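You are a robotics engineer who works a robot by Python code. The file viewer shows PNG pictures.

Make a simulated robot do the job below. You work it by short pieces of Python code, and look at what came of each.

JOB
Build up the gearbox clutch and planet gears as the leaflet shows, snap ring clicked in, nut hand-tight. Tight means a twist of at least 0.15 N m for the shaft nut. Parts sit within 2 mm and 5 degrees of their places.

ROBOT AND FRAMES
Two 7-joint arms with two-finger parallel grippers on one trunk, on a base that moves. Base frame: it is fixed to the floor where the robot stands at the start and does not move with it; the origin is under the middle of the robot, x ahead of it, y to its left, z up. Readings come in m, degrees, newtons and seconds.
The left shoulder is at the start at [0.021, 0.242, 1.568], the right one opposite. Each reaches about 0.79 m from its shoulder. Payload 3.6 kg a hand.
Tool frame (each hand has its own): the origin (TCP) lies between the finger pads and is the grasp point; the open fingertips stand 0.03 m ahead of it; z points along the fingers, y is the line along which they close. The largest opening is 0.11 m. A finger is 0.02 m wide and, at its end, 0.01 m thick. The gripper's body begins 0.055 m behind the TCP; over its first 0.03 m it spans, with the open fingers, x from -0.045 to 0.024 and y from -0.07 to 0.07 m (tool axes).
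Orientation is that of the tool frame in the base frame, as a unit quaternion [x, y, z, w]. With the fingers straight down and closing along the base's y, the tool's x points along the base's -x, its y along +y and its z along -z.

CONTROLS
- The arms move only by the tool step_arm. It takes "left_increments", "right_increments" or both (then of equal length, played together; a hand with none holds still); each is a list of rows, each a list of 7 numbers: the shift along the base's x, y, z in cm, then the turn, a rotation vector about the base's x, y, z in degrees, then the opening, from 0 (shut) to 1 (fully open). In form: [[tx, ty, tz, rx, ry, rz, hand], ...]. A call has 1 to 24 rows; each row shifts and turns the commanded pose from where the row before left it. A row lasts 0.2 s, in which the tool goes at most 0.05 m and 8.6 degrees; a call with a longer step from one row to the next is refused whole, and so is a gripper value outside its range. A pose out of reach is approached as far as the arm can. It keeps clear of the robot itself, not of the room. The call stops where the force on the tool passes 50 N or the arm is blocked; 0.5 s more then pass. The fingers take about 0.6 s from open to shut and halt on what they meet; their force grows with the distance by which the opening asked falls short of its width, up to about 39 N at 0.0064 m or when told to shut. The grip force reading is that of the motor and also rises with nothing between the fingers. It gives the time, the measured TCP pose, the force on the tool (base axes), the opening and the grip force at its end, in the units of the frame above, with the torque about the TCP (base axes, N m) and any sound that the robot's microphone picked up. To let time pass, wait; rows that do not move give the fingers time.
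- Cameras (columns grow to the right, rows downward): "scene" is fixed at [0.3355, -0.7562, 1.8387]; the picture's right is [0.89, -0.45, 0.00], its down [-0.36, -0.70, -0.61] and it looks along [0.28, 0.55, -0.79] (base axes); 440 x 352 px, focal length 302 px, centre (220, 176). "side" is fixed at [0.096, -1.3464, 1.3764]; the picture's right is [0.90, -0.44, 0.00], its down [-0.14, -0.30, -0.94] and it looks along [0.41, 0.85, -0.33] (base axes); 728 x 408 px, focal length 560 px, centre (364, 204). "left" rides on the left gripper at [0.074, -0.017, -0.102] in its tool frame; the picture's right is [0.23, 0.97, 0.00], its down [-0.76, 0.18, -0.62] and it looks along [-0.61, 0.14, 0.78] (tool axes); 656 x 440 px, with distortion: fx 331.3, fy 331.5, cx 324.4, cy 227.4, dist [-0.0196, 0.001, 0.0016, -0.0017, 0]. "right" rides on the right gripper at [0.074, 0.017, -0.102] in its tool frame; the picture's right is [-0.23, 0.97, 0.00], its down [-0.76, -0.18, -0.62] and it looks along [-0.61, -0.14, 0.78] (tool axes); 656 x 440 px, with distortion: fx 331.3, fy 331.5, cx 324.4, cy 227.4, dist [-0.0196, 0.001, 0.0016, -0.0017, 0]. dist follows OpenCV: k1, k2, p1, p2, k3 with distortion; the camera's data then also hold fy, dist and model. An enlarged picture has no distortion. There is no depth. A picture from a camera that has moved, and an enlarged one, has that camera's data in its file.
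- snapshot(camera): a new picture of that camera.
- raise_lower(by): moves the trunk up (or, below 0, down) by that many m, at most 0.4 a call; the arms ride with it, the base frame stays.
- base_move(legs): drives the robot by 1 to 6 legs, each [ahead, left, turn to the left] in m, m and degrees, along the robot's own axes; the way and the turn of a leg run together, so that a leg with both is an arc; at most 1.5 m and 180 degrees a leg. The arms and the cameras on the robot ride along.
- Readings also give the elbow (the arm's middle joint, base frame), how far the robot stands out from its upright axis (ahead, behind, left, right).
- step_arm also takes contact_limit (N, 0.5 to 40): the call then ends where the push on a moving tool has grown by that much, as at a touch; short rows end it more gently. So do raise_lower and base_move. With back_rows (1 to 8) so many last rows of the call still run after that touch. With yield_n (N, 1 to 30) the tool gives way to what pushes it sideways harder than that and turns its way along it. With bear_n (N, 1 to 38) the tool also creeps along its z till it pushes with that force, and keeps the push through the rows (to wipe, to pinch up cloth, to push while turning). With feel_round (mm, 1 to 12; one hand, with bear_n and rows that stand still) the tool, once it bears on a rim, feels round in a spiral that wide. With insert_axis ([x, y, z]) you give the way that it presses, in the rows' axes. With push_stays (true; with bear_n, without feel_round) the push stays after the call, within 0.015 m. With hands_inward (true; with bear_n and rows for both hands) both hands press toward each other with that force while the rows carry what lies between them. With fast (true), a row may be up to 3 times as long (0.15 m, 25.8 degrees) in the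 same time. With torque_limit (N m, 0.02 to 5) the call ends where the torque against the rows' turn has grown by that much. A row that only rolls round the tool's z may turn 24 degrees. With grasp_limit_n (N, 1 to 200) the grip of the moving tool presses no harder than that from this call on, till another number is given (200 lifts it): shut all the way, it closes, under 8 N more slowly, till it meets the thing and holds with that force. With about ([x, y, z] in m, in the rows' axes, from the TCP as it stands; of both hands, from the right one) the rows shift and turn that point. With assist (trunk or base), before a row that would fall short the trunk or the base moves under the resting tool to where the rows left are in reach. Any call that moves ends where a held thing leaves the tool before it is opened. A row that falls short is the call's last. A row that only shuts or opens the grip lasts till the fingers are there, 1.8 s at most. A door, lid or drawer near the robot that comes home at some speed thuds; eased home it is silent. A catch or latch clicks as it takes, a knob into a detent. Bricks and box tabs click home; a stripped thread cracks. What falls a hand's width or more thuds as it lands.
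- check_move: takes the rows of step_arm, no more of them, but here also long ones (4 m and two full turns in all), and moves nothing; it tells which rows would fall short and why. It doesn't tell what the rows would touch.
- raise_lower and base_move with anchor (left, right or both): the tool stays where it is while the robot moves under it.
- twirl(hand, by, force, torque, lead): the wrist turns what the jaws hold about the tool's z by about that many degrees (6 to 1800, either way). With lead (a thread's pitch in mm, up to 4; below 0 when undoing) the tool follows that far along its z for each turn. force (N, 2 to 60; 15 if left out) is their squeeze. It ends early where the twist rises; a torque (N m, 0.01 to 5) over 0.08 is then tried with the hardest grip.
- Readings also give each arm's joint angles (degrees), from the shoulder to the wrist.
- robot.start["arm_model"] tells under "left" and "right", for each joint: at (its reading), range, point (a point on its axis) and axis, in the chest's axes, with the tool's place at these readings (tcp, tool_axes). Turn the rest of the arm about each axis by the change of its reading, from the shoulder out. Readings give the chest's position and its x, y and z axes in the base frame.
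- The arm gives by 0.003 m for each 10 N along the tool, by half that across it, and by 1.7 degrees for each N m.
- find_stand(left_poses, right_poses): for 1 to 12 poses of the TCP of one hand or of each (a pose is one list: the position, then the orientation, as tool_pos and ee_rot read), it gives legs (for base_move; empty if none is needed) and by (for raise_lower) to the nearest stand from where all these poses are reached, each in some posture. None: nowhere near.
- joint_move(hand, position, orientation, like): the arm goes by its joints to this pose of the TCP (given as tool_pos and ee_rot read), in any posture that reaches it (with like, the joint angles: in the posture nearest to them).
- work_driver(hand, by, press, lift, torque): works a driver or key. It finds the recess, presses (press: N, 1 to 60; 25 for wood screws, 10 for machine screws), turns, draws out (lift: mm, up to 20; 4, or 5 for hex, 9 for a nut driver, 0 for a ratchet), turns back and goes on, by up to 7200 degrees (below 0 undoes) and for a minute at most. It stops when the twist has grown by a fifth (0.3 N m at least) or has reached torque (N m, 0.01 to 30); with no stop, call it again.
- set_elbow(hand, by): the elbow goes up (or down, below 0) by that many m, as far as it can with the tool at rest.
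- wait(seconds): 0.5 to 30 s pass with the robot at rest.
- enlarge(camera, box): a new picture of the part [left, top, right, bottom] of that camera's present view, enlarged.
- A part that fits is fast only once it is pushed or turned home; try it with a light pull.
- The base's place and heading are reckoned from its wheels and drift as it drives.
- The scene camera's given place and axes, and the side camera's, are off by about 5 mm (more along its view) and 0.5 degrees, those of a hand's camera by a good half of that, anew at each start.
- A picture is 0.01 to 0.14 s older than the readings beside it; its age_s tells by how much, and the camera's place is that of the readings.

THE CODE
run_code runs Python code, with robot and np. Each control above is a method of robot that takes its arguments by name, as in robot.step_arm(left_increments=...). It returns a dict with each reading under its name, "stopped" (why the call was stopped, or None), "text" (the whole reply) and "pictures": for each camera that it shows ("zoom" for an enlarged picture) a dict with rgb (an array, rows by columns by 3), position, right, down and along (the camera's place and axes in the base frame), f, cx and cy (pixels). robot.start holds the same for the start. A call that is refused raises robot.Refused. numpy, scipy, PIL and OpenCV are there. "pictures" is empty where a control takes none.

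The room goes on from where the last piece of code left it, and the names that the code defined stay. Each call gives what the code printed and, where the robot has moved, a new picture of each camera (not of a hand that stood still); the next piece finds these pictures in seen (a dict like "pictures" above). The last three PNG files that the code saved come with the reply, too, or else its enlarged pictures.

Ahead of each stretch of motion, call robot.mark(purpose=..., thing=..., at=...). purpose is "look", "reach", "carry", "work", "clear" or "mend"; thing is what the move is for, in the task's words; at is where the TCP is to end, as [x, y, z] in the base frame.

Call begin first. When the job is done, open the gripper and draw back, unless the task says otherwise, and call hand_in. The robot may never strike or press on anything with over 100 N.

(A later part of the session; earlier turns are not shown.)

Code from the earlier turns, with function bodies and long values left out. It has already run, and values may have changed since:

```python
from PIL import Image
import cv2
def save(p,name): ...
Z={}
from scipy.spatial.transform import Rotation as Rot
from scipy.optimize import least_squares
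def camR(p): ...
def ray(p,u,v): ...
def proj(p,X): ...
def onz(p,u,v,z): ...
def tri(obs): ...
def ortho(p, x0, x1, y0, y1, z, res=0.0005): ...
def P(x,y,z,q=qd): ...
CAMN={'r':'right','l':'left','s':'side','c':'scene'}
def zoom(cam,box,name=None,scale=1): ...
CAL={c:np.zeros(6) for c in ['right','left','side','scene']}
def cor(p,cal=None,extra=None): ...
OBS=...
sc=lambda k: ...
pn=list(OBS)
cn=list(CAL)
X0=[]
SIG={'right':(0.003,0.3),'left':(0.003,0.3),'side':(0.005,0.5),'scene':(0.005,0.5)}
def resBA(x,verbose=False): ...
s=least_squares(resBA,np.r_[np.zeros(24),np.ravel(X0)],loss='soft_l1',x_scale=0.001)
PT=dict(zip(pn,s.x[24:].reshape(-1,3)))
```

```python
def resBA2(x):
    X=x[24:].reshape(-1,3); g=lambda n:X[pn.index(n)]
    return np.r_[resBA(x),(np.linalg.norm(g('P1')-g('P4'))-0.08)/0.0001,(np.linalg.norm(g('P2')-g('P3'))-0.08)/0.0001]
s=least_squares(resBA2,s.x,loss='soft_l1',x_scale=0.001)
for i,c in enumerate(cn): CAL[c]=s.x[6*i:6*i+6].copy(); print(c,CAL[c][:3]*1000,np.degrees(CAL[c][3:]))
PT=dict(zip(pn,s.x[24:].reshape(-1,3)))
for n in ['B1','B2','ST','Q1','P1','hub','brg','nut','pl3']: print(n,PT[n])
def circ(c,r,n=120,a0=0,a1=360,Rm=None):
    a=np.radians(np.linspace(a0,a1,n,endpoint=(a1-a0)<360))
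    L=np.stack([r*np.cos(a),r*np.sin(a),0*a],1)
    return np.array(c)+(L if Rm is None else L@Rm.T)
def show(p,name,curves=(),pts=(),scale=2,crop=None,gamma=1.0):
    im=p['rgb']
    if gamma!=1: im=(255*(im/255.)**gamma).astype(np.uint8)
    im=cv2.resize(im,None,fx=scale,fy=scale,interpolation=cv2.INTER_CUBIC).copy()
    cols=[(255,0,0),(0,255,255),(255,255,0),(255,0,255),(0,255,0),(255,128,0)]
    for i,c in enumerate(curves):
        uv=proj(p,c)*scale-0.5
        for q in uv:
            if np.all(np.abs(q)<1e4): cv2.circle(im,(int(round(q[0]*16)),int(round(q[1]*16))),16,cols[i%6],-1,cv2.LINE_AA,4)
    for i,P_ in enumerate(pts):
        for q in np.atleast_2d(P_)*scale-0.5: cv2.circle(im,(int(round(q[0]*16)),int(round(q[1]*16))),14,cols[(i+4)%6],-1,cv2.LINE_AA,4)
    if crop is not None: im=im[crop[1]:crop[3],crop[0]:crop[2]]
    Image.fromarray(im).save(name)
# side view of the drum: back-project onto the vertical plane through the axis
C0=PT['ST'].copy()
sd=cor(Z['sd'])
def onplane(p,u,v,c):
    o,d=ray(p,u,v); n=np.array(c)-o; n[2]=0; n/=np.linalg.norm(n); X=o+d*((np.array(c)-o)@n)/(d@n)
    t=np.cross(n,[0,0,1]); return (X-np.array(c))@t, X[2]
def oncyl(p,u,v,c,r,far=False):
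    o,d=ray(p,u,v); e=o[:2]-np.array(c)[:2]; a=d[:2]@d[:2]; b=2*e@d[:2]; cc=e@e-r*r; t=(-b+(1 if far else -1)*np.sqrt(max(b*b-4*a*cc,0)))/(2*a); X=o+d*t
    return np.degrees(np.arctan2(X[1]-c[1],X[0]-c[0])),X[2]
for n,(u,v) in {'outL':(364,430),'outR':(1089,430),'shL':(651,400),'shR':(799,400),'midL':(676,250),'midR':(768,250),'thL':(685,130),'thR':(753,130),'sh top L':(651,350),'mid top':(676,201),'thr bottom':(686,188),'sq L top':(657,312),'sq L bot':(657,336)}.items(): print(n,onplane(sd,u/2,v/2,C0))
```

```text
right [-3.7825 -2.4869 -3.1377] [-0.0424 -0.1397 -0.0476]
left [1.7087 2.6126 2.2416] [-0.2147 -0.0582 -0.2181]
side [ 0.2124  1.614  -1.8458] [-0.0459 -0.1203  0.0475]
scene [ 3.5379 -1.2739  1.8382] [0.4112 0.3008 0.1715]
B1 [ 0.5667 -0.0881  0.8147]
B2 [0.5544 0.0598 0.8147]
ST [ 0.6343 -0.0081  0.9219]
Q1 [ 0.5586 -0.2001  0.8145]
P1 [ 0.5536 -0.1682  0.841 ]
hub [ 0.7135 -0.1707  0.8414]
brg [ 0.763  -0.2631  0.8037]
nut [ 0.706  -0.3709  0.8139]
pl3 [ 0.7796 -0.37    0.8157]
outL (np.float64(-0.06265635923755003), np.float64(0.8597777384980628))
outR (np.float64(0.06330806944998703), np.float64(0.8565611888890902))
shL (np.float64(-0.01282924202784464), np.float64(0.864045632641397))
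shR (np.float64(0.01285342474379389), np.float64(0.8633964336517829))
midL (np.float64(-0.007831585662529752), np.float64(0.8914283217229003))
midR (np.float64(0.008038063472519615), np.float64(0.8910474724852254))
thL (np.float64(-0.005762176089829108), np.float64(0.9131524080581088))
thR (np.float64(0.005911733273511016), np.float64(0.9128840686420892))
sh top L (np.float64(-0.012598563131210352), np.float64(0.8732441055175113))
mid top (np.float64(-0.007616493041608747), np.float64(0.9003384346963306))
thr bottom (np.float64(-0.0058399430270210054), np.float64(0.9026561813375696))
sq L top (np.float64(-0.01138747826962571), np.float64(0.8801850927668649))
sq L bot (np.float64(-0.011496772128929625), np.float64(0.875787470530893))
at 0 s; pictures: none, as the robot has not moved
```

```python
from scipy.ndimage import map_coordinates, gaussian_filter
def _img(p,sig=0.8):
    key='_f%.1f'%sig
    if key not in p: p[key]=np.stack([gaussian_filter(np.sqrt(p['rgb'][...,i].astype(float)+4)*16,sig) for i in range(3)],-1)
    return p[key]
def edges(p,P3,N3,w=0.0015,minG=3.0,sig=0.8,wt=None,sign=0):
    # P3: model points, N3: unit offsets (outward); finds the strongest colour edge along the picture normal
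    im=_img(p,sig); uv=proj(p,P3); uo=proj(p,P3+N3*w)
    T3=np.cross([0,0,1.],N3); tt=proj(p,P3+T3*1e-4)-uv; tt/=np.linalg.norm(tt,axis=1)[:,None]+1e-12
    nn=np.stack([tt[:,1],-tt[:,0]],1); d=((uo-uv)*nn).sum(1); nn*=np.sign(d)[:,None]; d=np.maximum(np.abs(d),1.5)
    out=[];idx=[]
    H,W=im.shape[:2]
    for i in range(len(uv)):
        if not(3<uv[i,0]<W-3 and 3<uv[i,1]<H-3): continue
        s_=np.arange(-d[i]-0.5,d[i]+0.51,0.25); q=uv[i]+s_[:,None]*nn[i]-0.5
        pr=np.zeros((len(s_),3))
        for o in(-1,0,1):
            qq=q+o*tt[i]; pr+=np.stack([map_coordinates(im[...,c],[qq[:,1],qq[:,0]],order=1,mode='nearest') for c in range(3)],1)/3
        gv=(pr[4:]-pr[:-4])
        if wt is not None:
            g=gv@np.array(wt,float); g=np.abs(g) if sign==0 else g*sign
        else: g=np.linalg.norm(gv,axis=1)
        j=np.argmax(g)
        if j==0 or j==len(g)-1 or g[j]<minG: continue
        den=g[j-1]-2*g[j]+g[j+1]; off=0.5*(g[j-1]-g[j+1])/den if den<0 else 0
        out.append(uv[i]+(s_[j+2]+off*0.25)*nn[i]); idx.append(i)
    return np.array(out).reshape(-1,2),np.array(idx,int)
def rays(p,uv):
    uv=np.atleast_2d(uv)
    if p.get('dist') is not None:
        K=np.array([[p['f'],0,p['cx']],[0,p.get('fy',p['f']),p['cy']],[0,0,1.]])
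        xy=cv2.undistortPoints(uv.reshape(-1,1,2).astype(float),K,np.array(p['dist']))[:,0]
    else: xy=(uv-[p['cx'],p['cy']])/p['f']
    return np.c_[xy,np.ones(len(xy))]@camR(p).T
def backz(p,uv,z):
    d=rays(p,uv); o=np.array(p['position']); return o+d*((z-o[2])/d[:,2])[:,None]
def fitcirc(p,c,r,a0=0,a1=360,ws=(0.003,0.0015,0.0008),fixr=False,n=180,**kw):
    c=np.array(c,float)
    for w in ws:
        P3=circ(c,r,n,a0,a1); N3=(P3-c)/r
        uv,idx=edges(p,P3,N3,w,**kw); X=backz(p,uv,c[2])
        f=lambda x: np.linalg.norm(X[:,:2]-x[:2],axis=1)-(r if fixr else x[2])
        s_=least_squares(f,[c[0],c[1]]+([] if fixr else [r]),loss='cauchy',f_scale=w/6,x_scale=0.001)
        c[:2]=s_.x[:2]; r=r if fixr else s_.x[2]
    e=f(s_.x); inl=np.abs(e)<0.0004
    return c,r,(int(inl.sum()),round(float(e[inl].std()*1000),3)),uv[inl]
l2=cor(Z['l2']); l3=cor(Z['l3']); s2=cor(Z['s2']); sd=cor(Z['sd']); s3=cor(Z['s3']); r2=cor(Z['r2']); c2=cor(Z['c2']); s4=cor(Z['s4'])
def three(p,pts,z,s=2):
    X=backz(p,np.array(pts,float)/s,z); A=np.c_[2*X[:,:2],np.ones(len(X))]; x=np.linalg.lstsq(A,(X[:,:2]**2).sum(1),rcond=None)[0]
    return np.array([x[0],x[1],z]),np.sqrt(x[2]+x[0]**2+x[1]**2)
for nm,p,pts,z in [('piston red out',l2,[(251,275),(625,280),(435,107),(435,448)],0.817),('piston red out',s2,[(650,567),(1182,545),(940,465),(900,645)],0.817),
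 ('piston in',l2,[(294,272),(584,280),(435,147),(435,414)],0.817),('piston out',l2,[(229,272),(649,280),(440,465),(300,415)],0.816),
 ('steel in',l2,[(264,655),(514,665),(385,569),(390,762)],0.811),('steel out',l2,[(213,660),(565,665),(450,533),(320,785)],0.811),
 ('press in',l2,[(790,365),(1084,320),(960,218),(920,474)],0.814),('press out',l2,[(735,400),(1141,280),(950,160),(910,521)],0.814),
 ('press in',s2,[(462,372),(860,352),(670,304),(650,427)],0.814),
 ('snap in',l3,[(878,329),(952,338),(1030,430),(720,683),(590,510)],0.812),('snap out',l3,[(889,301),(975,310),(1071,430),(720,706),(565,490)],0.812),
 ('snap in',s2,[(237,160),(688,155),(460,106),(470,210)],0.812),
 ('fric out',sd,[(894,230),(1450,232),(1172,147),(1172,322)],0.812),('fric in',sd,[(979,230),(1366,232),(1172,171),(1172,294)],0.812),
 ('carrier',s3,[(44,515),(879,495),(460,332),(460,680)],0.8145),('carrier',r2,[(447,265),(934,255),(690,54),(700,459)],0.8145),
 ('hub top',s3,[(1009,137),(1260,137),(1135,92),(1135,185)],0.8414),('hub hole',s3,[(1060,137),(1210,137),(1135,110),(1135,164)],0.8414),
 ('brg out',r2,[(583,715),(705,715),(644,673),(644,756)],0.8037),('brg in',r2,[(608,715),(680,715),(644,692),(644,740)],0.8037),
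 ]:
    c,r=three(p,pts,z); c_,r_,q,uv=fitcirc(p,c,r,ws=(0.001,0.0006)); print(nm,c,round(r,4),'->',c_,round(r_,5),q)
```

```text
piston red out [0.5301 0.1591 0.817 ] 0.0509 -> [0.5302 0.1592 0.817 ] 0.05097 (180, 0.064)
piston red out [0.5301 0.1592 0.817 ] 0.0513 -> [0.53   0.1593 0.817 ] 0.05101 (175, 0.163)
piston in [0.5296 0.1593 0.817 ] 0.0397 -> [0.5296 0.1592 0.817 ] 0.03993 (169, 0.129)
piston out [0.5304 0.1594 0.816 ] 0.0573 -> [0.5301 0.1592 0.816 ] 0.05739 (173, 0.128)
steel in [0.671  0.1714 0.811 ] 0.0408 -> [0.6704 0.1711 0.811 ] 0.04045 (165, 0.156)
steel out [0.6707 0.1714 0.811 ] 0.0578 -> [0.6707 0.1712 0.811 ] 0.05753 (134, 0.163)
press in [0.5186 0.2997 0.814 ] 0.0408 -> [0.5187 0.2993 0.814 ] 0.04055 (147, 0.142)
press out [0.5188 0.2997 0.814 ] 0.0573 -> [0.5189 0.2994 0.814 ] 0.05734 (143, 0.163)
press in [0.519  0.3021 0.814 ] 0.0407 -> [0.5192 0.302  0.814 ] 0.04065 (125, 0.17)
snap in [0.5196 0.4717 0.812 ] 0.0485 -> [0.519  0.4717 0.812 ] 0.04851 (52, 0.201)
snap out [0.5196 0.4719 0.812 ] 0.0558 -> [0.5191 0.4714 0.812 ] 0.05623 (61, 0.192)
snap in [0.5202 0.4708 0.812 ] 0.0458 -> [0.5206 0.4706 0.812 ] 0.04579 (49, 0.218)
fric out [0.8089 0.1819 0.812 ] 0.0561 -> [0.8088 0.182  0.812 ] 0.05647 (113, 0.193)
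fric in [0.8092 0.1822 0.812 ] 0.0392 -> [0.8091 0.1816 0.812 ] 0.03918 (102, 0.189)
carrier [ 0.5703 -0.205   0.8145] 0.0692 -> [ 0.5703 -0.2047  0.8145] 0.06914 (140, 0.161)
carrier [ 0.5707 -0.2043  0.8145] 0.0693 -> [ 0.5709 -0.2045  0.8145] 0.06934 (180, 0.13)
hub top [ 0.713  -0.1713  0.8414] 0.0219 -> [ 0.713  -0.1714  0.8414] 0.02201 (178, 0.127)
hub hole [ 0.7133 -0.1709  0.8414] 0.0129 -> [ 0.7131 -0.1713  0.8414] 0.01311 (180, 0.106)
brg out [ 0.763  -0.2632  0.8037] 0.0223 -> [ 0.7632 -0.263   0.8037] 0.02203 (121, 0.201)
brg in [ 0.7635 -0.2633  0.8037] 0.0131 -> [ 0.7632 -0.2633  0.8037] 0.01321 (148, 0.172)
at 0 s; pictures: none, as the robot has not moved
```

```python
Z['sf']=zoom('side',[222,100,272,158],'l1.png',2)
Z['cf']=zoom('scene',[125,170,165,210],'l2.png',3)
Z['rf']=zoom('right',[430,125,650,300],'l3.png',2)
```

```text
at 0 s; pictures: l1.png, l2.png, l3.png
```

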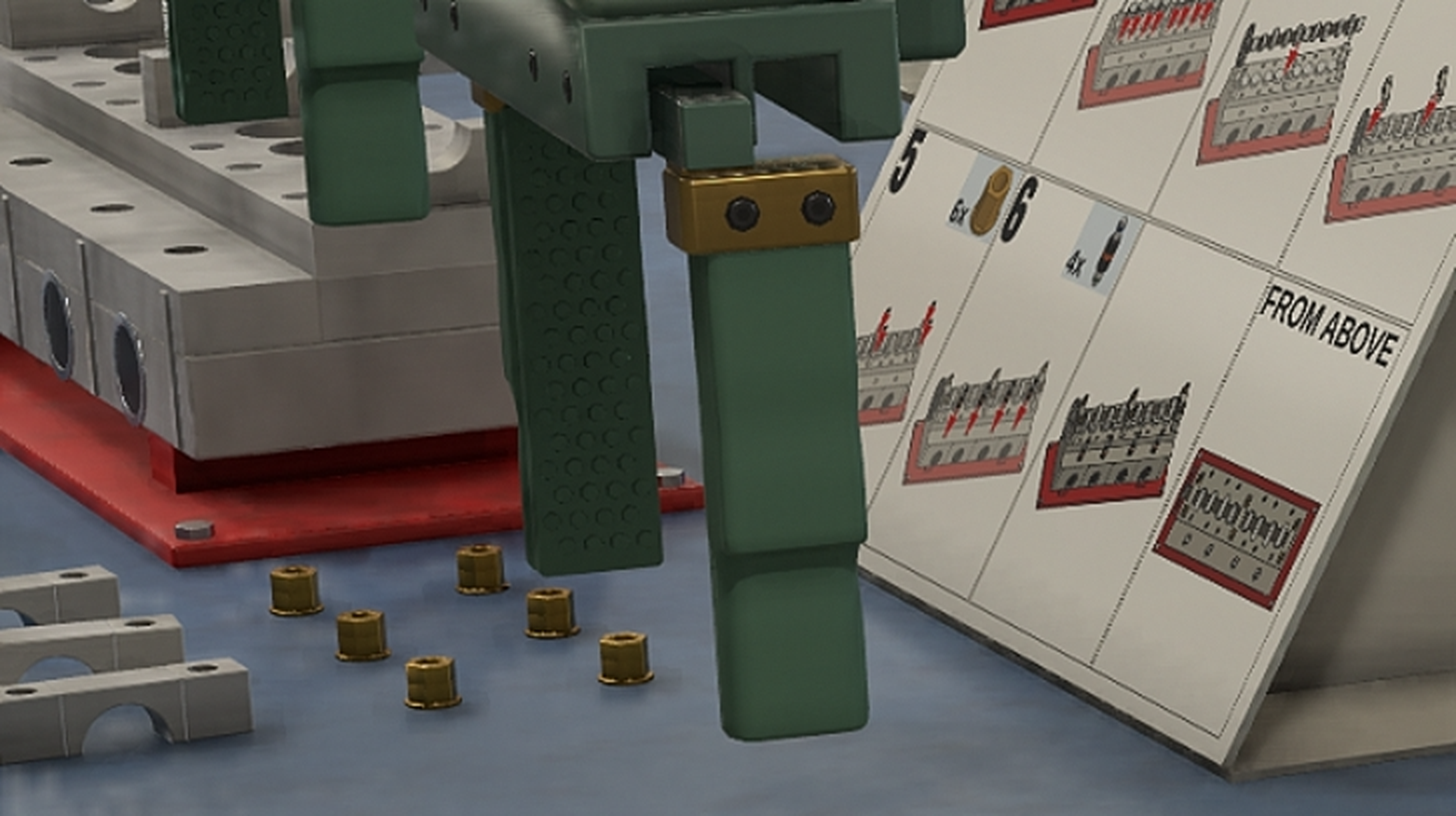

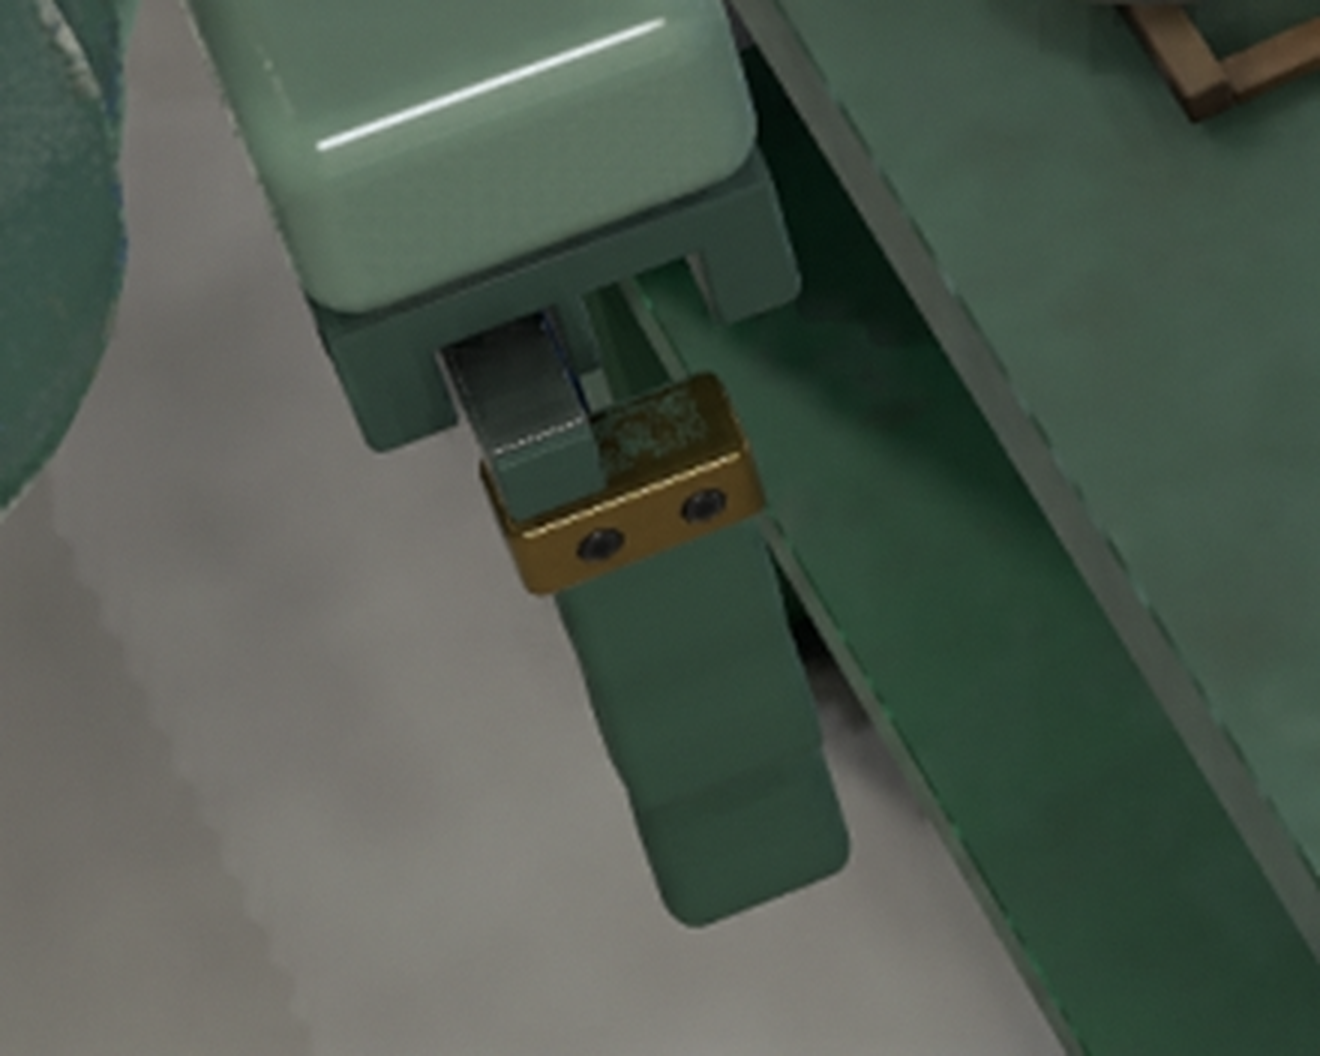

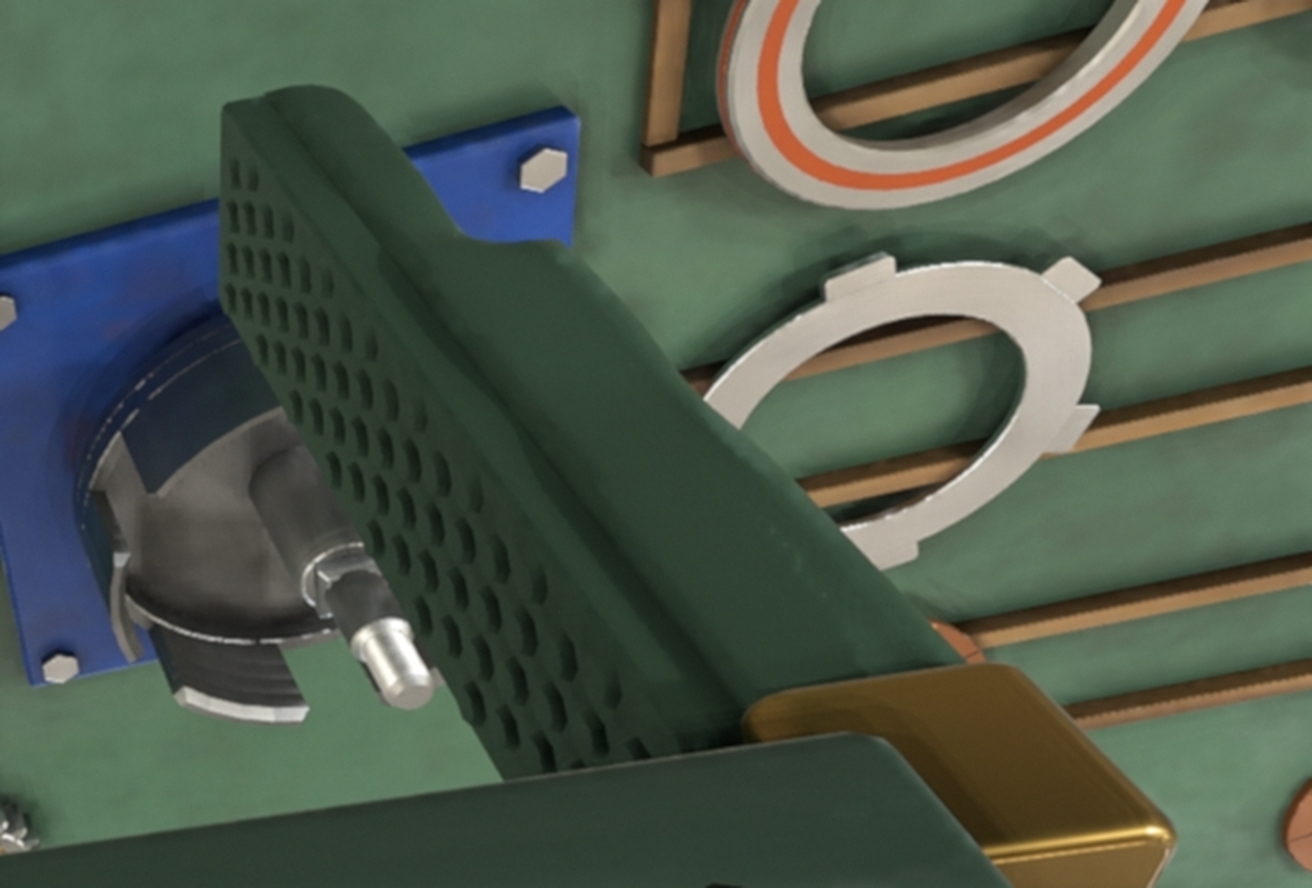

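```python
for n,(u,v) in {'wall top L':(630,480),'wall top R':(786,481),'slotL top':(650,495),'slotR top':(769,497),'slotL bot':(651,661),'slotR bot':(769,661),'line2':(710,707),'bottom':(710,745),'wallL end':(431,455),'wallL end b':(432,617),'wallR end':(999,455),'wallR end b':(1000,618)}.items(): print(n,oncyl(sd,u/2,v/2,C0,0.063))
for n,(u,v) in {'far wall top outer':(650,253),'far wall top outer R':(820,251)}.items(): print(n,oncyl(sd,u/2,v/2,C0,0.063,True))
for n,(u,v) in {'far inner chamfer':(650,276),'far slot bot':(820,426),'floor':(820,468)}.items(): print(n,oncyl(sd,u/2,v/2,C0,0.0585,True))
for n,(u,v) in {'shaft base':(727,602),'shoulder':(727,366)}.items(): print(n,oncyl(sd,u/2,v/2,C0,0.0128))
print('mid top',oncyl(sd,722/2,212/2,C0,0.008))
ld=cor(Z['ld']); cd=cor(Z['cd'])
for z in (0.838,0.840):
    c,r=three(ld,[(240,541),(470,662),(640,694),(880,600)],z); print('inner at slot bottom',c,r)
    c,r=three(cd,[(490,340),(620,297),(835,330),(440,415),(920,410)],z,3); print('inner at slot bottom',c,r)
hubc=np.array([0.7131,-0.1713,0])
for n,(u,v),r in [('boss top',(1135,185),0.022),('boss bot',(1135,227),0.022),('body top',(1090,254),0.033),('body ch',(1090,266),0.035),('body bot',(1090,424),0.035),('rib top',(1134,293),0.039),('rib bot',(1134,442),0.039)]: print('hub',n,oncyl(s3,u/2,v/2,hubc,r))
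for n,(u,v) in {'L':(915,280),'R':(1354,280),'bodyL':(944,205),'bodyR':(1322,205)}.items(): print('hub',n,onplane(s3,u/2,v/2,hubc))
print('rib w',oncyl(s3,1114/2,350/2,hubc,0.039),oncyl(s3,1154/2,350/2,hubc,0.039))
pc=np.array([0.5301,0.1592,0])
for n,(u,v),r,far in [('top',(916,659),0.0565,False),('bot',(916,691),0.0565,False),('in top',(940,488),0.04,True),('in bot',(940,519),0.04,True)]: print('piston',n,oncyl(s2,u/2,v/2,pc,r,far))
pc=np.array([0.519,0.301,0])
for n,(u,v),r,far in [('top',(680,451),0.0575,False),('bot',(680,478),0.0575,False)]: print('press',n,oncyl(s2,u/2,v/2,pc,r,far))
pc=np.array([0.5196,0.4717,0])
for n,(u,v),r,far in [('top',(470,218),0.056,False),('bot',(470,233),0.056,False)]: print('snap',n,oncyl(s2,u/2,v/2,pc,r,far))
print(onplane(s2,200/2,165/2,pc),onplane(s2,724/2,160/2,pc))
pc=np.array([0.809,0.182,0])
for n,(u,v),r,far in [('top',(1172,322),0.0565,False),('bot',(1172,336),0.0565,False)]: print('fric',n,oncyl(sd,u/2,v/2,pc,r,far))
pc=np.array([0.5707,-0.2045,0])
for n,(u,v),r,far in [('top',(460,680),0.0693,False),('bot',(460,713),0.0693,False)]: print('carrier',n,oncyl(s3,u/2,v/2,pc,r,far))
for n,(u,v) in {'pin L':(257,540),'pin R':(331,540),'tip L':(266,465),'tip R':(319,465),'shoulder':(257,492),'base':(258,575)}.items(): print('pin',n,onplane(s3,u/2,v/2,PT['P3']))
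for n,(u,v) in {'L':(790,220),'R':(955,220)}.items(): print('pl',n,onplane(s4,u/2,v/2,PT['pl3']))
for n,(u,v) in {'L':(581,300),'R':(695,300),'hexL':(597,270),'hexR':(683,270)}.items(): print('nut',n,onplane(s4,u/2,v/2,PT['nut']))
```

```text
wall top L (np.float64(-126.75576806915713), np.float64(0.871523296753957))
wall top R (np.float64(-102.91444426308695), np.float64(0.8711544452781201))
slotL top (np.float64(-123.6987822544082), np.float64(0.8690532283093807))
slotR top (np.float64(-105.57151027644694), np.float64(0.8685255199659976))
slotL bot (np.float64(-124.23800174585553), np.float64(0.8392868074427334))
slotR bot (np.float64(-106.1264402473618), np.float64(0.8391805150040536))
line2 (np.float64(-115.31315007209078), np.float64(0.831232844432784))
bottom (np.float64(-115.45652712814012), np.float64(0.8243478601151232))
wallL end (np.float64(-164.23861804165188), np.float64(0.8687413475556109))
wallL end b (np.float64(-165.51908375199758), np.float64(0.838982337383519))
wallR end (np.float64(-64.84705384453429), np.float64(0.867863609507268))
wallR end b (np.float64(-65.10113934605013), np.float64(0.8383691457802206))
far wall top outer (np.float64(79.86017970606612), np.float64(0.8703068047029747))
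far wall top outer R (np.float64(51.7466481572787), np.float64(0.8703620710625419))
far inner chamfer (np.float64(80.85055606484521), np.float64(0.8674962703100398))
far slot bot (np.float64(51.14589483775186), np.float64(0.8384744722601657))
floor (np.float64(51.300363272528344), np.float64(0.8303732888893399))
shaft base (np.float64(-114.05615628502173), np.float64(0.8310119136580506))
shoulder (np.float64(-109.73334037461802), np.float64(0.8744510517969604))
mid top (np.float64(-110.09213005384207), np.float64(0.9007954593584652))
inner at slot bottom [ 0.6335 -0.0084  0.838 ] 0.05930437342633274
inner at slot bottom [ 0.634 -0.006  0.838] 0.05894528009992538
inner at slot bottom [ 0.6319 -0.0077  0.84  ] 0.05901134539658303
inner at slot bottom [ 0.6334 -0.0075  0.84  ] 0.058827393273583134
hub boss top (np.float64(-117.47225353190738), np.float64(0.8414485677954717))
hub boss bot (np.float64(-117.28539464319731), np.float64(0.8336053174610129))
hub body top (np.float64(-130.8904690477882), np.float64(0.8326868281091518))
hub body ch (np.float64(-130.0765338747746), np.float64(0.8313164573169888))
hub body bot (np.float64(-129.71330521560853), np.float64(0.8017401146740905))
hub rib top (np.float64(-117.55370445035668), np.float64(0.8284260362968779))
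hub rib bot (np.float64(-117.18098608657077), np.float64(0.8005687710106247))
hub L (np.float64(-0.038576146722339104), np.float64(0.813884738922064))
hub R (np.float64(0.03882723226405006), np.float64(0.8148765973931258))
hub bodyL (np.float64(-0.03347322860622332), np.float64(0.8282509816075704))
hub bodyR (np.float64(0.03295640464313794), np.float64(0.8290780274901103))
rib w (np.float64(-122.46239181171173), np.float64(0.8177093327515692)) (np.float64(-112.35952706331636), np.float64(0.8177850398825243))
piston top (np.float64(-107.50439666119875), np.float64(0.8158776882841703))
piston bot (np.float64(-107.85540530784843), np.float64(0.809462721970675))
piston in top (np.float64(66.4868405948159), np.float64(0.8161637807945945))
piston in bot (np.float64(66.98593556781513), np.float64(0.8096303334421213))
press top (np.float64(-102.17349551303019), np.float64(0.8146293593307856))
press bot (np.float64(-102.53380046961972), np.float64(0.8088854879771358))
snap top (np.float64(-101.71901332163455), np.float64(0.814675561034625))
snap bot (np.float64(-101.967146467553), np.float64(0.8112464504638428))
(np.float64(-0.056679780438114356), np.float64(0.813910155512013)) (np.float64(0.05862226230812828), np.float64(0.8071051672886199))
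fric top (np.float64(-115.13320029200254), np.float64(0.8121590973873911))
fric bot (np.float64(-115.14930407608348), np.float64(0.8092501613991008))
carrier top (np.float64(-113.52828801314433), np.float64(0.8141316668830235))
carrier bot (np.float64(-113.61529958140875), np.float64(0.8083809626652935))
pin pin L (np.float64(-0.0061343656820235775), np.float64(0.8210530009470268))
pin pin R (np.float64(0.0058143921252885485), np.float64(0.8206056688837852))
pin tip L (np.float64(-0.004335512081609686), np.float64(0.834251767941108))
pin tip R (np.float64(0.0041939452620249435), np.float64(0.8339397812088134))
pin shoulder (np.float64(-0.0059092067277505605), np.float64(0.8295442199060634))
pin base (np.float64(-0.006137553488227544), np.float64(0.8148325694763076))
pl L (np.float64(-0.022065547903201095), np.float64(0.8069734594201312))
pl R (np.float64(0.021915096031566814), np.float64(0.8102953169619667))
nut L (np.float64(-0.015220480421262691), np.float64(0.8003849956481885))
nut R (np.float64(0.014713220954512038), np.float64(0.8019716846017055))
nut hexL (np.float64(-0.011258860633042723), np.float64(0.8093768443428636))
nut hexR (np.float64(0.011269872779161985), np.float64(0.8105522638979039))
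at 0 s; pictures: none, as the robot has not moved
```

```python
ST=dict(robot.start)
def toolT(r,h): return np.array(r[h+'_tool_pos']),Rot.from_quat(r[h+'_ee_rot']).as_matrix()
for h in ['right','left']:
    p=dict(robot.start['pictures'][h]); t,R=toolT(robot.start,h)
    print(h,R.T@(p['position']-t),(R.T@camR(p)).T, robot.start[h+'_tool_pos'],robot.start[h+'_ee_rot'])
Z['rfa']=zoom('right',[440,130,510,200]); Z['rfb']=zoom('right',[170,185,240,255])
Z['lfa']=zoom('left',[135,112,205,182]); Z['lfb']=zoom('left',[415,172,485,242])
ims=[]
for k,h in [('rfb','right'),('rfa','right'),('lfa','left'),('lfb','left')]:
    p=cor(Z[k]); t,R=toolT(robot.start,h); g=robot.start[h+'_finger_gap']/2
    cur=[]
    for sg in(1,-1):
        L=[np.c_[np.linspace(-0.01,0.01,20),np.full(20,sg*g),np.full(20,0.03)],np.c_[np.full(20,0.01),np.full(20,sg*g),np.linspace(0.01,0.03,20)],np.c_[np.full(20,-0.01),np.full(20,sg*g),np.linspace(0.01,0.03,20)],np.c_[np.full(10,0.01),sg*np.linspace(g,g+0.01,10),np.full(10,0.03)],np.c_[np.full(20,0.01),np.full(20,sg*(g+0.01)),np.linspace(0.01,0.03,20)]]
        cur.append(t+np.vstack(L)@R.T)
    show(p,'tmp.png',cur,scale=1,gamma=0.7); ims.append(np.array(Image.open('tmp.png')))
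Image.fromarray(np.vstack([np.hstack(ims[:2]),np.hstack(ims[2:])])).save('l1.png')
import os; os.remove('tmp.png')
```

```text
right [ 0.0745  0.019  -0.1031] [[-0.2237  0.9746 -0.0002]
 [-0.7627 -0.1752 -0.6227]
 [-0.607  -0.1391  0.7825]] [0.3767, -0.1674, 1.1191] [0.001, 1.0, 0.0, 0.0]
left [ 0.0737 -0.0173 -0.1   ] [[ 0.2254  0.9743 -0.0004]
 [-0.7632  0.1763 -0.6217]
 [-0.6056  0.1405  0.7832]] [0.3833, 0.1469, 1.1429] [-0.001, 1.0, 0.0, 0.0]
at 0 s; pictures: l1.png
```

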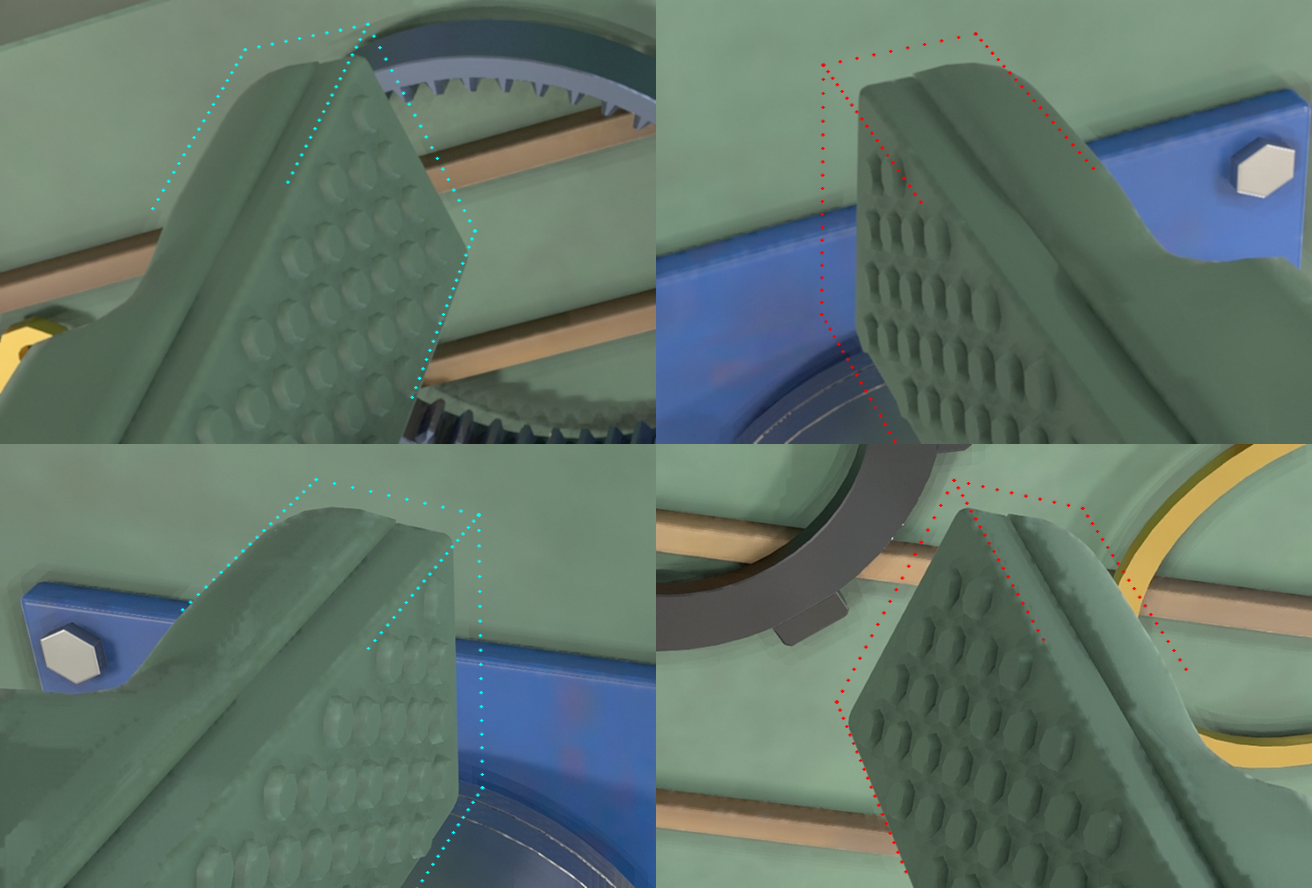

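```python
Z['cw']=zoom('scene',[30,170,260,352],'l1.png',3)
Z['c3']=zoom('scene',[180,66,245,118],'l2.png',3)
Z['c4']=zoom('scene',[240,180,400,308],'l3.png',3)
Z['s5']=zoom('side',[315,150,395,195])
Z['s6']=zoom('side',[470,225,590,305])
```

```text
at 0 s; pictures: l1.png, l2.png, l3.png
```

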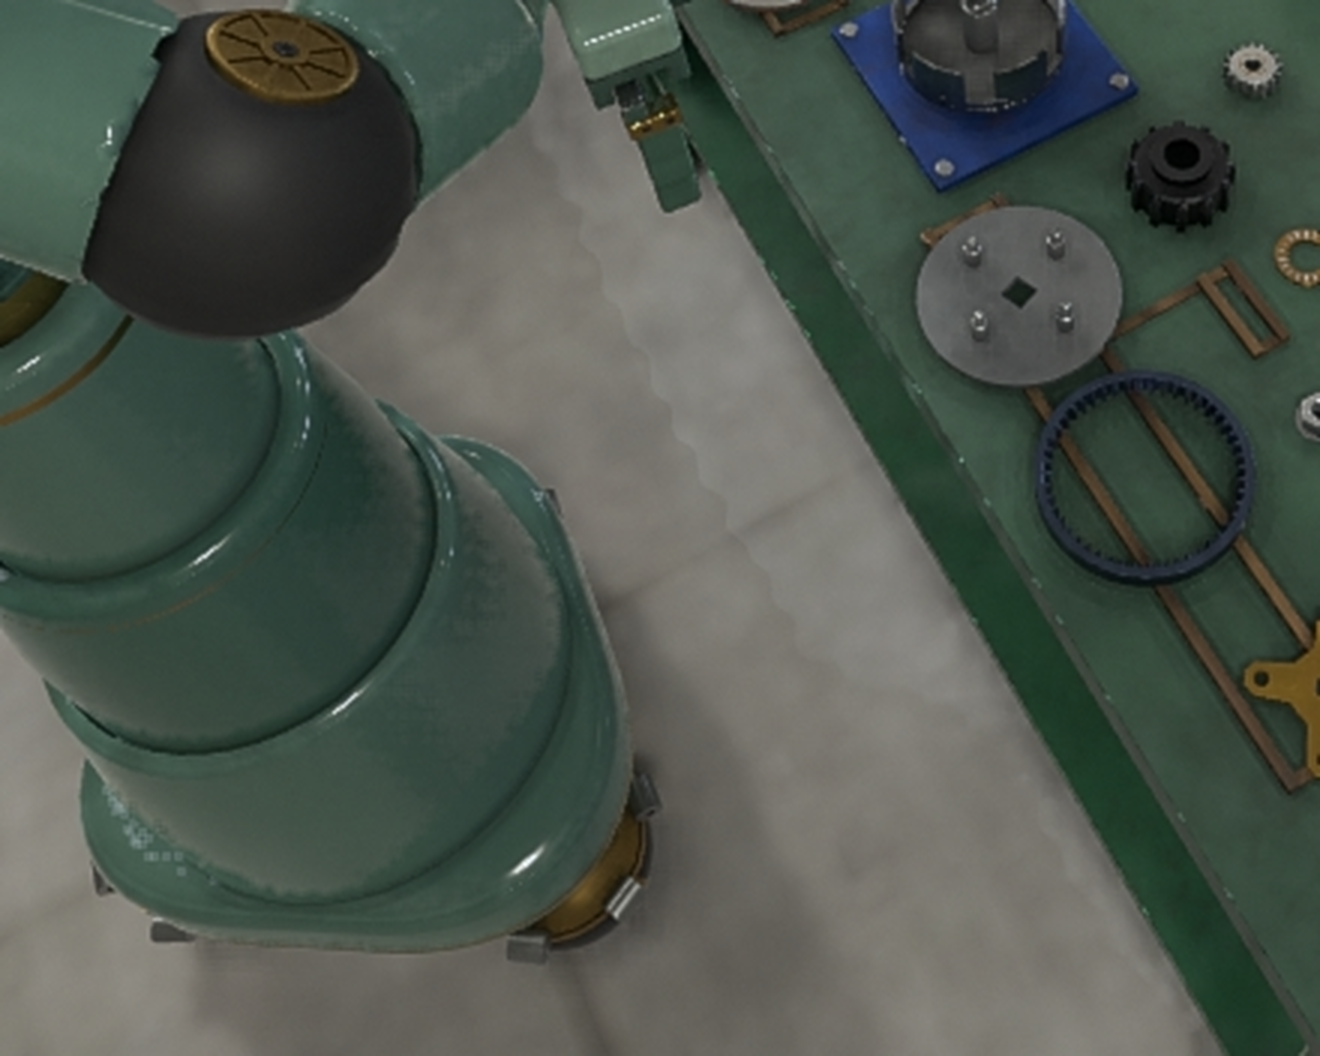

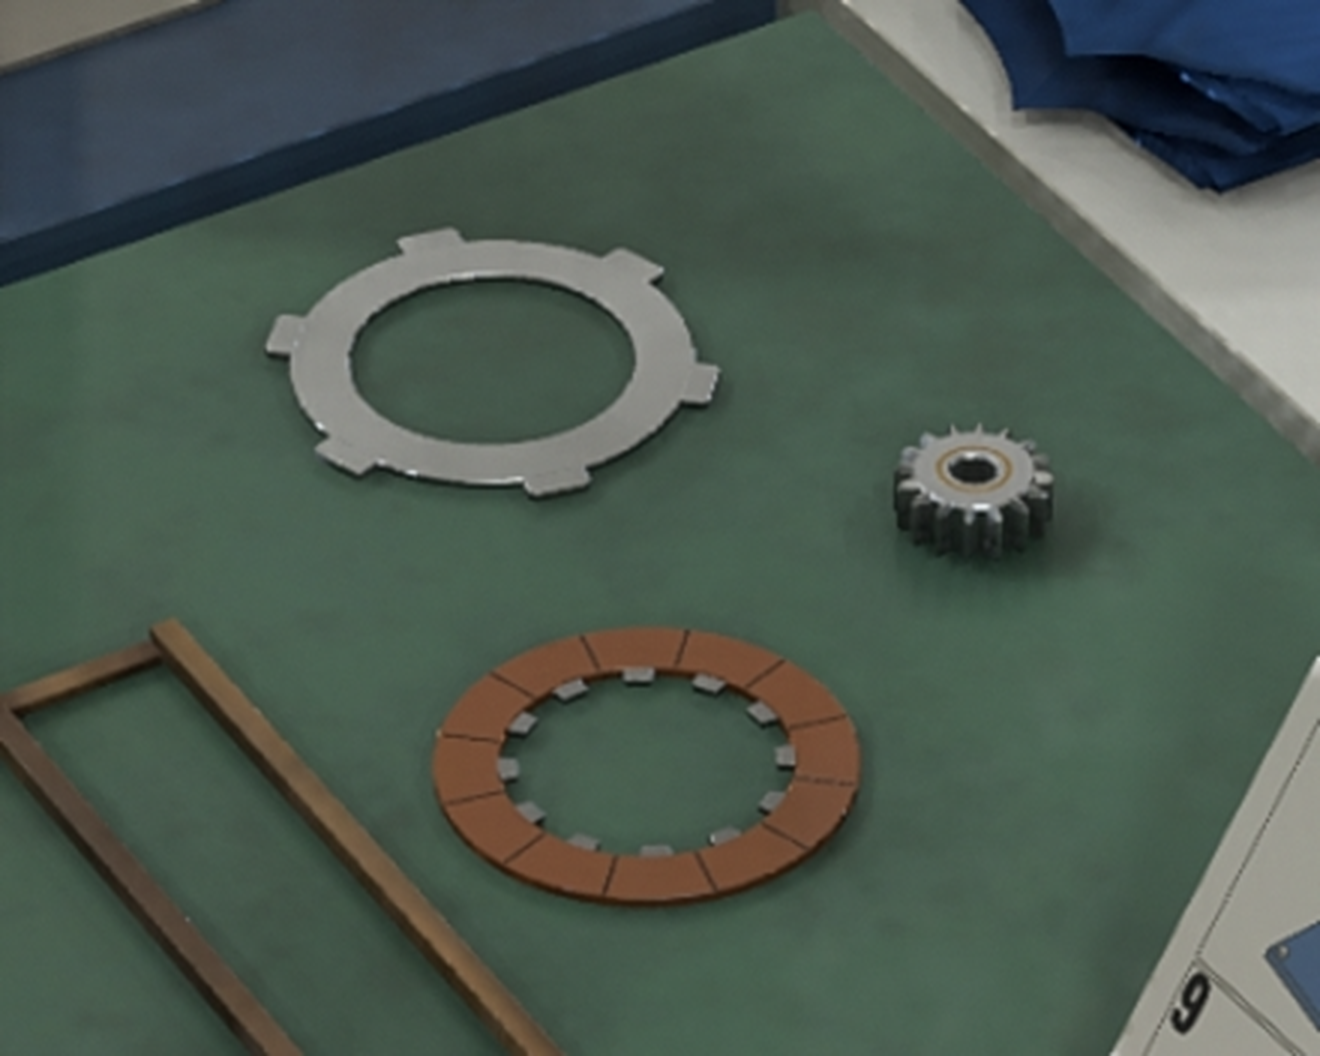

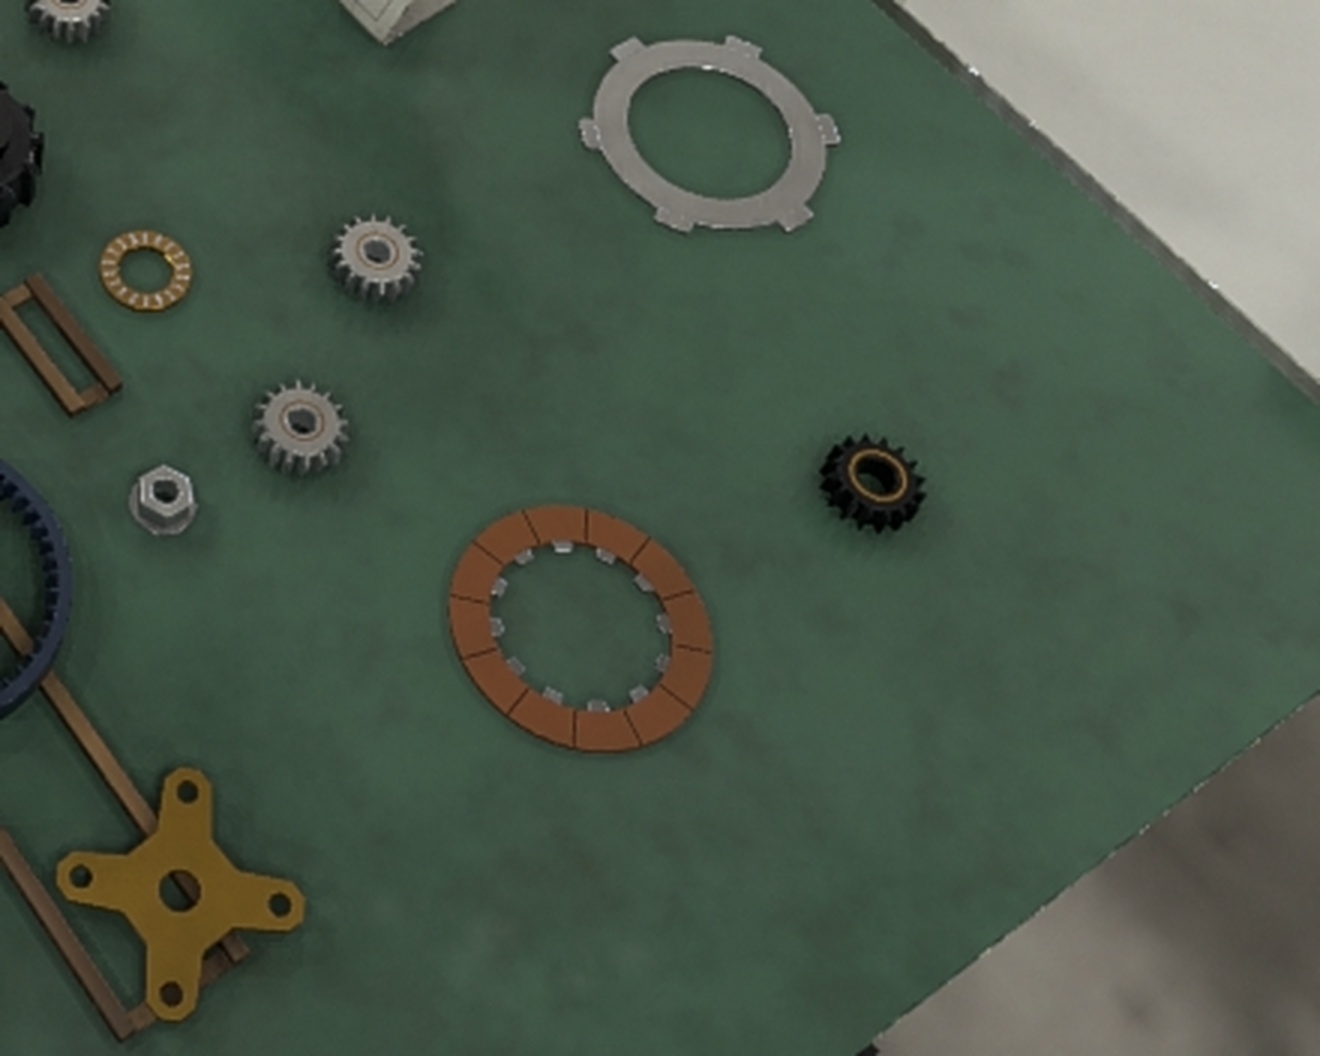

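```python
cw=cor(Z['cw']); c3=cor(Z['c3']); c4=cor(Z['c4'])
def full(cam,src=None):
    p=dict((src or seen)[cam]); p['cam']=cam; return p
sdf=cor(full('side',robot.start['pictures'])); rgt=cor(full('right',robot.start['pictures'])); lft=cor(full('left',robot.start['pictures']))
for z in (0.15,0.2,0.25,0.3):
    print(z,'shelf scene',backz(cw,np.array([(790,300),(1147,912)])/3,z)[:,:2].ravel(),'side',backz(sdf,np.array([(229,323),(278,407)]),z)[:,:2].ravel(),'right',backz(rgt,np.array([(300,75),(550,8)]),z)[:,:2].ravel())
print('table edge',backz(cw,np.array([(880,345),(1229,893)])/3,0.801))
print('table corners',backz(sdf,np.array([(199,174),(435,386),(688,283)]),0.801))
for z in (0.1,0.2): print('base',z,backz(cw,np.array([(550,490),(600,600),(650,790),(625,905),(528,950),(350,950),(170,932),(100,880)])/3,z)[:,:2])
T=0.801
PARTS={}
for nm,p,pts,z,s_ in [('steel2',c3,[(349,365),(636,355),(490,277),(495,443)],T+0.002,3),('fric2',c3,[(433,770),(861,762),(640,627),(650,902)],T+0.003,3),('pl4',c3,[(936,470),(1012,470),(974,448),(974,492)],T+0.014,3),
   ('steel3',c4,[(628,120),(792,145),(705,66),(715,200)],T+0.002,3),('fric3',c4,[(449,610),(713,645),(565,505),(600,750)],T+0.003,3),('sun',c4,[(848,470),(906,480),(874,449),(881,501)],T+0.014,3),
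   ('pl1',c2,[(733,110),(783,112),(758,91),(759,132)],T+0.014,3),('spider',c4,[(187,791),(80,876),(280,905),(171,993)],T+0.013,3),('ring',c2,[(303,950),(765,970),(530,750),(400,790)],T+0.022,3)]:
    c,r=three(p,pts,z,s_); PARTS[nm]=c; print(nm,c,r)
PARTS.update(piston=np.array([0.5301,0.1592,0.816]),steel1=np.array([0.6706,0.1712,0.811]),fric1=np.array([0.809,0.182,0.812]),press=np.array([0.519,0.3005,0.814]),snap=np.array([0.5196,0.4717,0.812]),
  hub=np.array([0.7131,-0.1713,0.841]),brg=np.array([0.7632,-0.2632,0.804]),carrier=np.array([0.5707,-0.2045,0.8145]),pl2=PT['pl2'],pl3=PT['pl3'],nut=PT['nut'])
```

```text
0.15 shelf scene [ 0.4891  0.2605  0.548  -0.4675] side [0.4673 0.7039 0.4927 0.1222] right [ 0.5357 -0.2847  0.518   0.4327]
0.2 shelf scene [ 0.4847  0.2304  0.5418 -0.4761] side [0.4521 0.6201 0.4765 0.0622] right [ 0.5246 -0.2785  0.5077  0.4055]
0.25 shelf scene [ 0.4803  0.2003  0.5357 -0.4846] side [0.4369 0.5364 0.4603 0.0022] right [ 0.5135 -0.2723  0.4974  0.3783]
0.3 shelf scene [ 0.4759  0.1702  0.5295 -0.4932] side [ 0.4217  0.4526  0.444  -0.0578] right [ 0.5024 -0.2661  0.4872  0.3511]
table edge [[ 0.4728 -0.1912  0.801 ]
 [ 0.5123 -0.5909  0.801 ]]
table corners [[ 0.4058  0.6814  0.801 ]
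 [ 0.5236 -0.7208  0.801 ]
 [ 1.2166 -0.6624  0.801 ]]
base 0.1 [[ 0.1838  0.1901]
 [ 0.1955  0.0508]
 [ 0.1826 -0.1496]
 [ 0.1305 -0.2358]
 [ 0.0411 -0.2319]
 [-0.1021 -0.1587]
 [-0.2444 -0.0693]
 [-0.2948  0.0055]]
base 0.2 [[ 0.1928  0.1357]
 [ 0.2038  0.0044]
 [ 0.1917 -0.1845]
 [ 0.1426 -0.2657]
 [ 0.0582 -0.262 ]
 [-0.0767 -0.193 ]
 [-0.2108 -0.1088]
 [-0.2583 -0.0383]]
steel2 [0.9419 0.6143 0.803 ] 0.04008391696928697
fric2 [0.9013 0.4324 0.804 ] 0.0569826977532276
pl4 [1.031  0.4921 0.815 ] 0.010211417964497151
steel3 [ 1.0584 -0.3231  0.803 ] 0.040848074834936014
fric3 [ 0.8377 -0.5042  0.804 ] 0.05674022763278964
sun [ 0.9956 -0.5107  0.815 ] 0.012841993196167105
pl1 [ 0.8091 -0.1083  0.815 ] 0.009075495656160395
spider [ 0.6176 -0.5244  0.814 ] 0.040663102833688895
ring [ 0.5834 -0.3595  0.823 ] 0.06902161274132207
at 0 s; pictures: none, as the robot has not moved
```

```python
LOG=[]
def brief(r,hs=('left','right')):
    LOG.append({k:v for k,v in r.items() if k!='pictures'})
    global LAST; LAST=r
    print('t',r.get('time'),'stopped',r['stopped'])
    for h in hs:
        if h+'_tool_pos' in r: print(' ',h,r[h+'_tool_pos'],r[h+'_ee_rot'],'F',r[h+'_contact_force'],'M',r[h+'_wrist_torque'],'gap',r[h+'_finger_gap'],'gf',r[h+'_finger_force'],'\n     elbow',r[h+'_elbow'],'q',r[h+'_joint angles'])
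    known=('time','left_','right_','trunk','robot x','stands','chest')
    for l in r['text'].split('\n'):
        if not l.startswith(known): print('  >',l)
robot.mark(purpose='reach',thing='piston',at=[0.613,0.147,1.143])
r=robot.raise_lower(by=-0.4,anchor='both'); brief(r); print(r['chest position'],r['chest axes'],r['stands out'],r['trunk travel left (down, up)'])
```

```text
t 0.8 stopped None
  left [0.3837, 0.1465, 1.1428] [-0.001, 1.0, 0.0, 0.0] F [0.1, -0.2, 0.0] M [0.0, -0.01, 0.01] gap 0.1098 gf 0.0 
     elbow [0.1128, 0.2052, 1.2665] q [11.3, -5.9, -11.6, 96.9, 50.5, -140.1, 65.4]
  right [0.3765, -0.1664, 1.1191] [0.001, 1.0, 0.0, 0.0] F [0.7, -0.9, 0.4] M [-0.01, 0.02, -0.04] gap 0.1103 gf 0.0 
     elbow [0.2481, -0.4005, 1.4235] q [59.5, 35.8, -96.8, 96.3, -142.6, 82.3, -136.3]
  > left hand out of reach, approached as far as the arm can: row 1
[0.0, -0.0002, 1.5654] [[1.0, 0.0, -0.0022], [0.0, 1.0, 0.0002], [0.0022, -0.0002, 1.0]] [0.442, 0.285, 0.3, 0.469] [-0.677, 0.086]
at 1 s; pictures: scene, side
```

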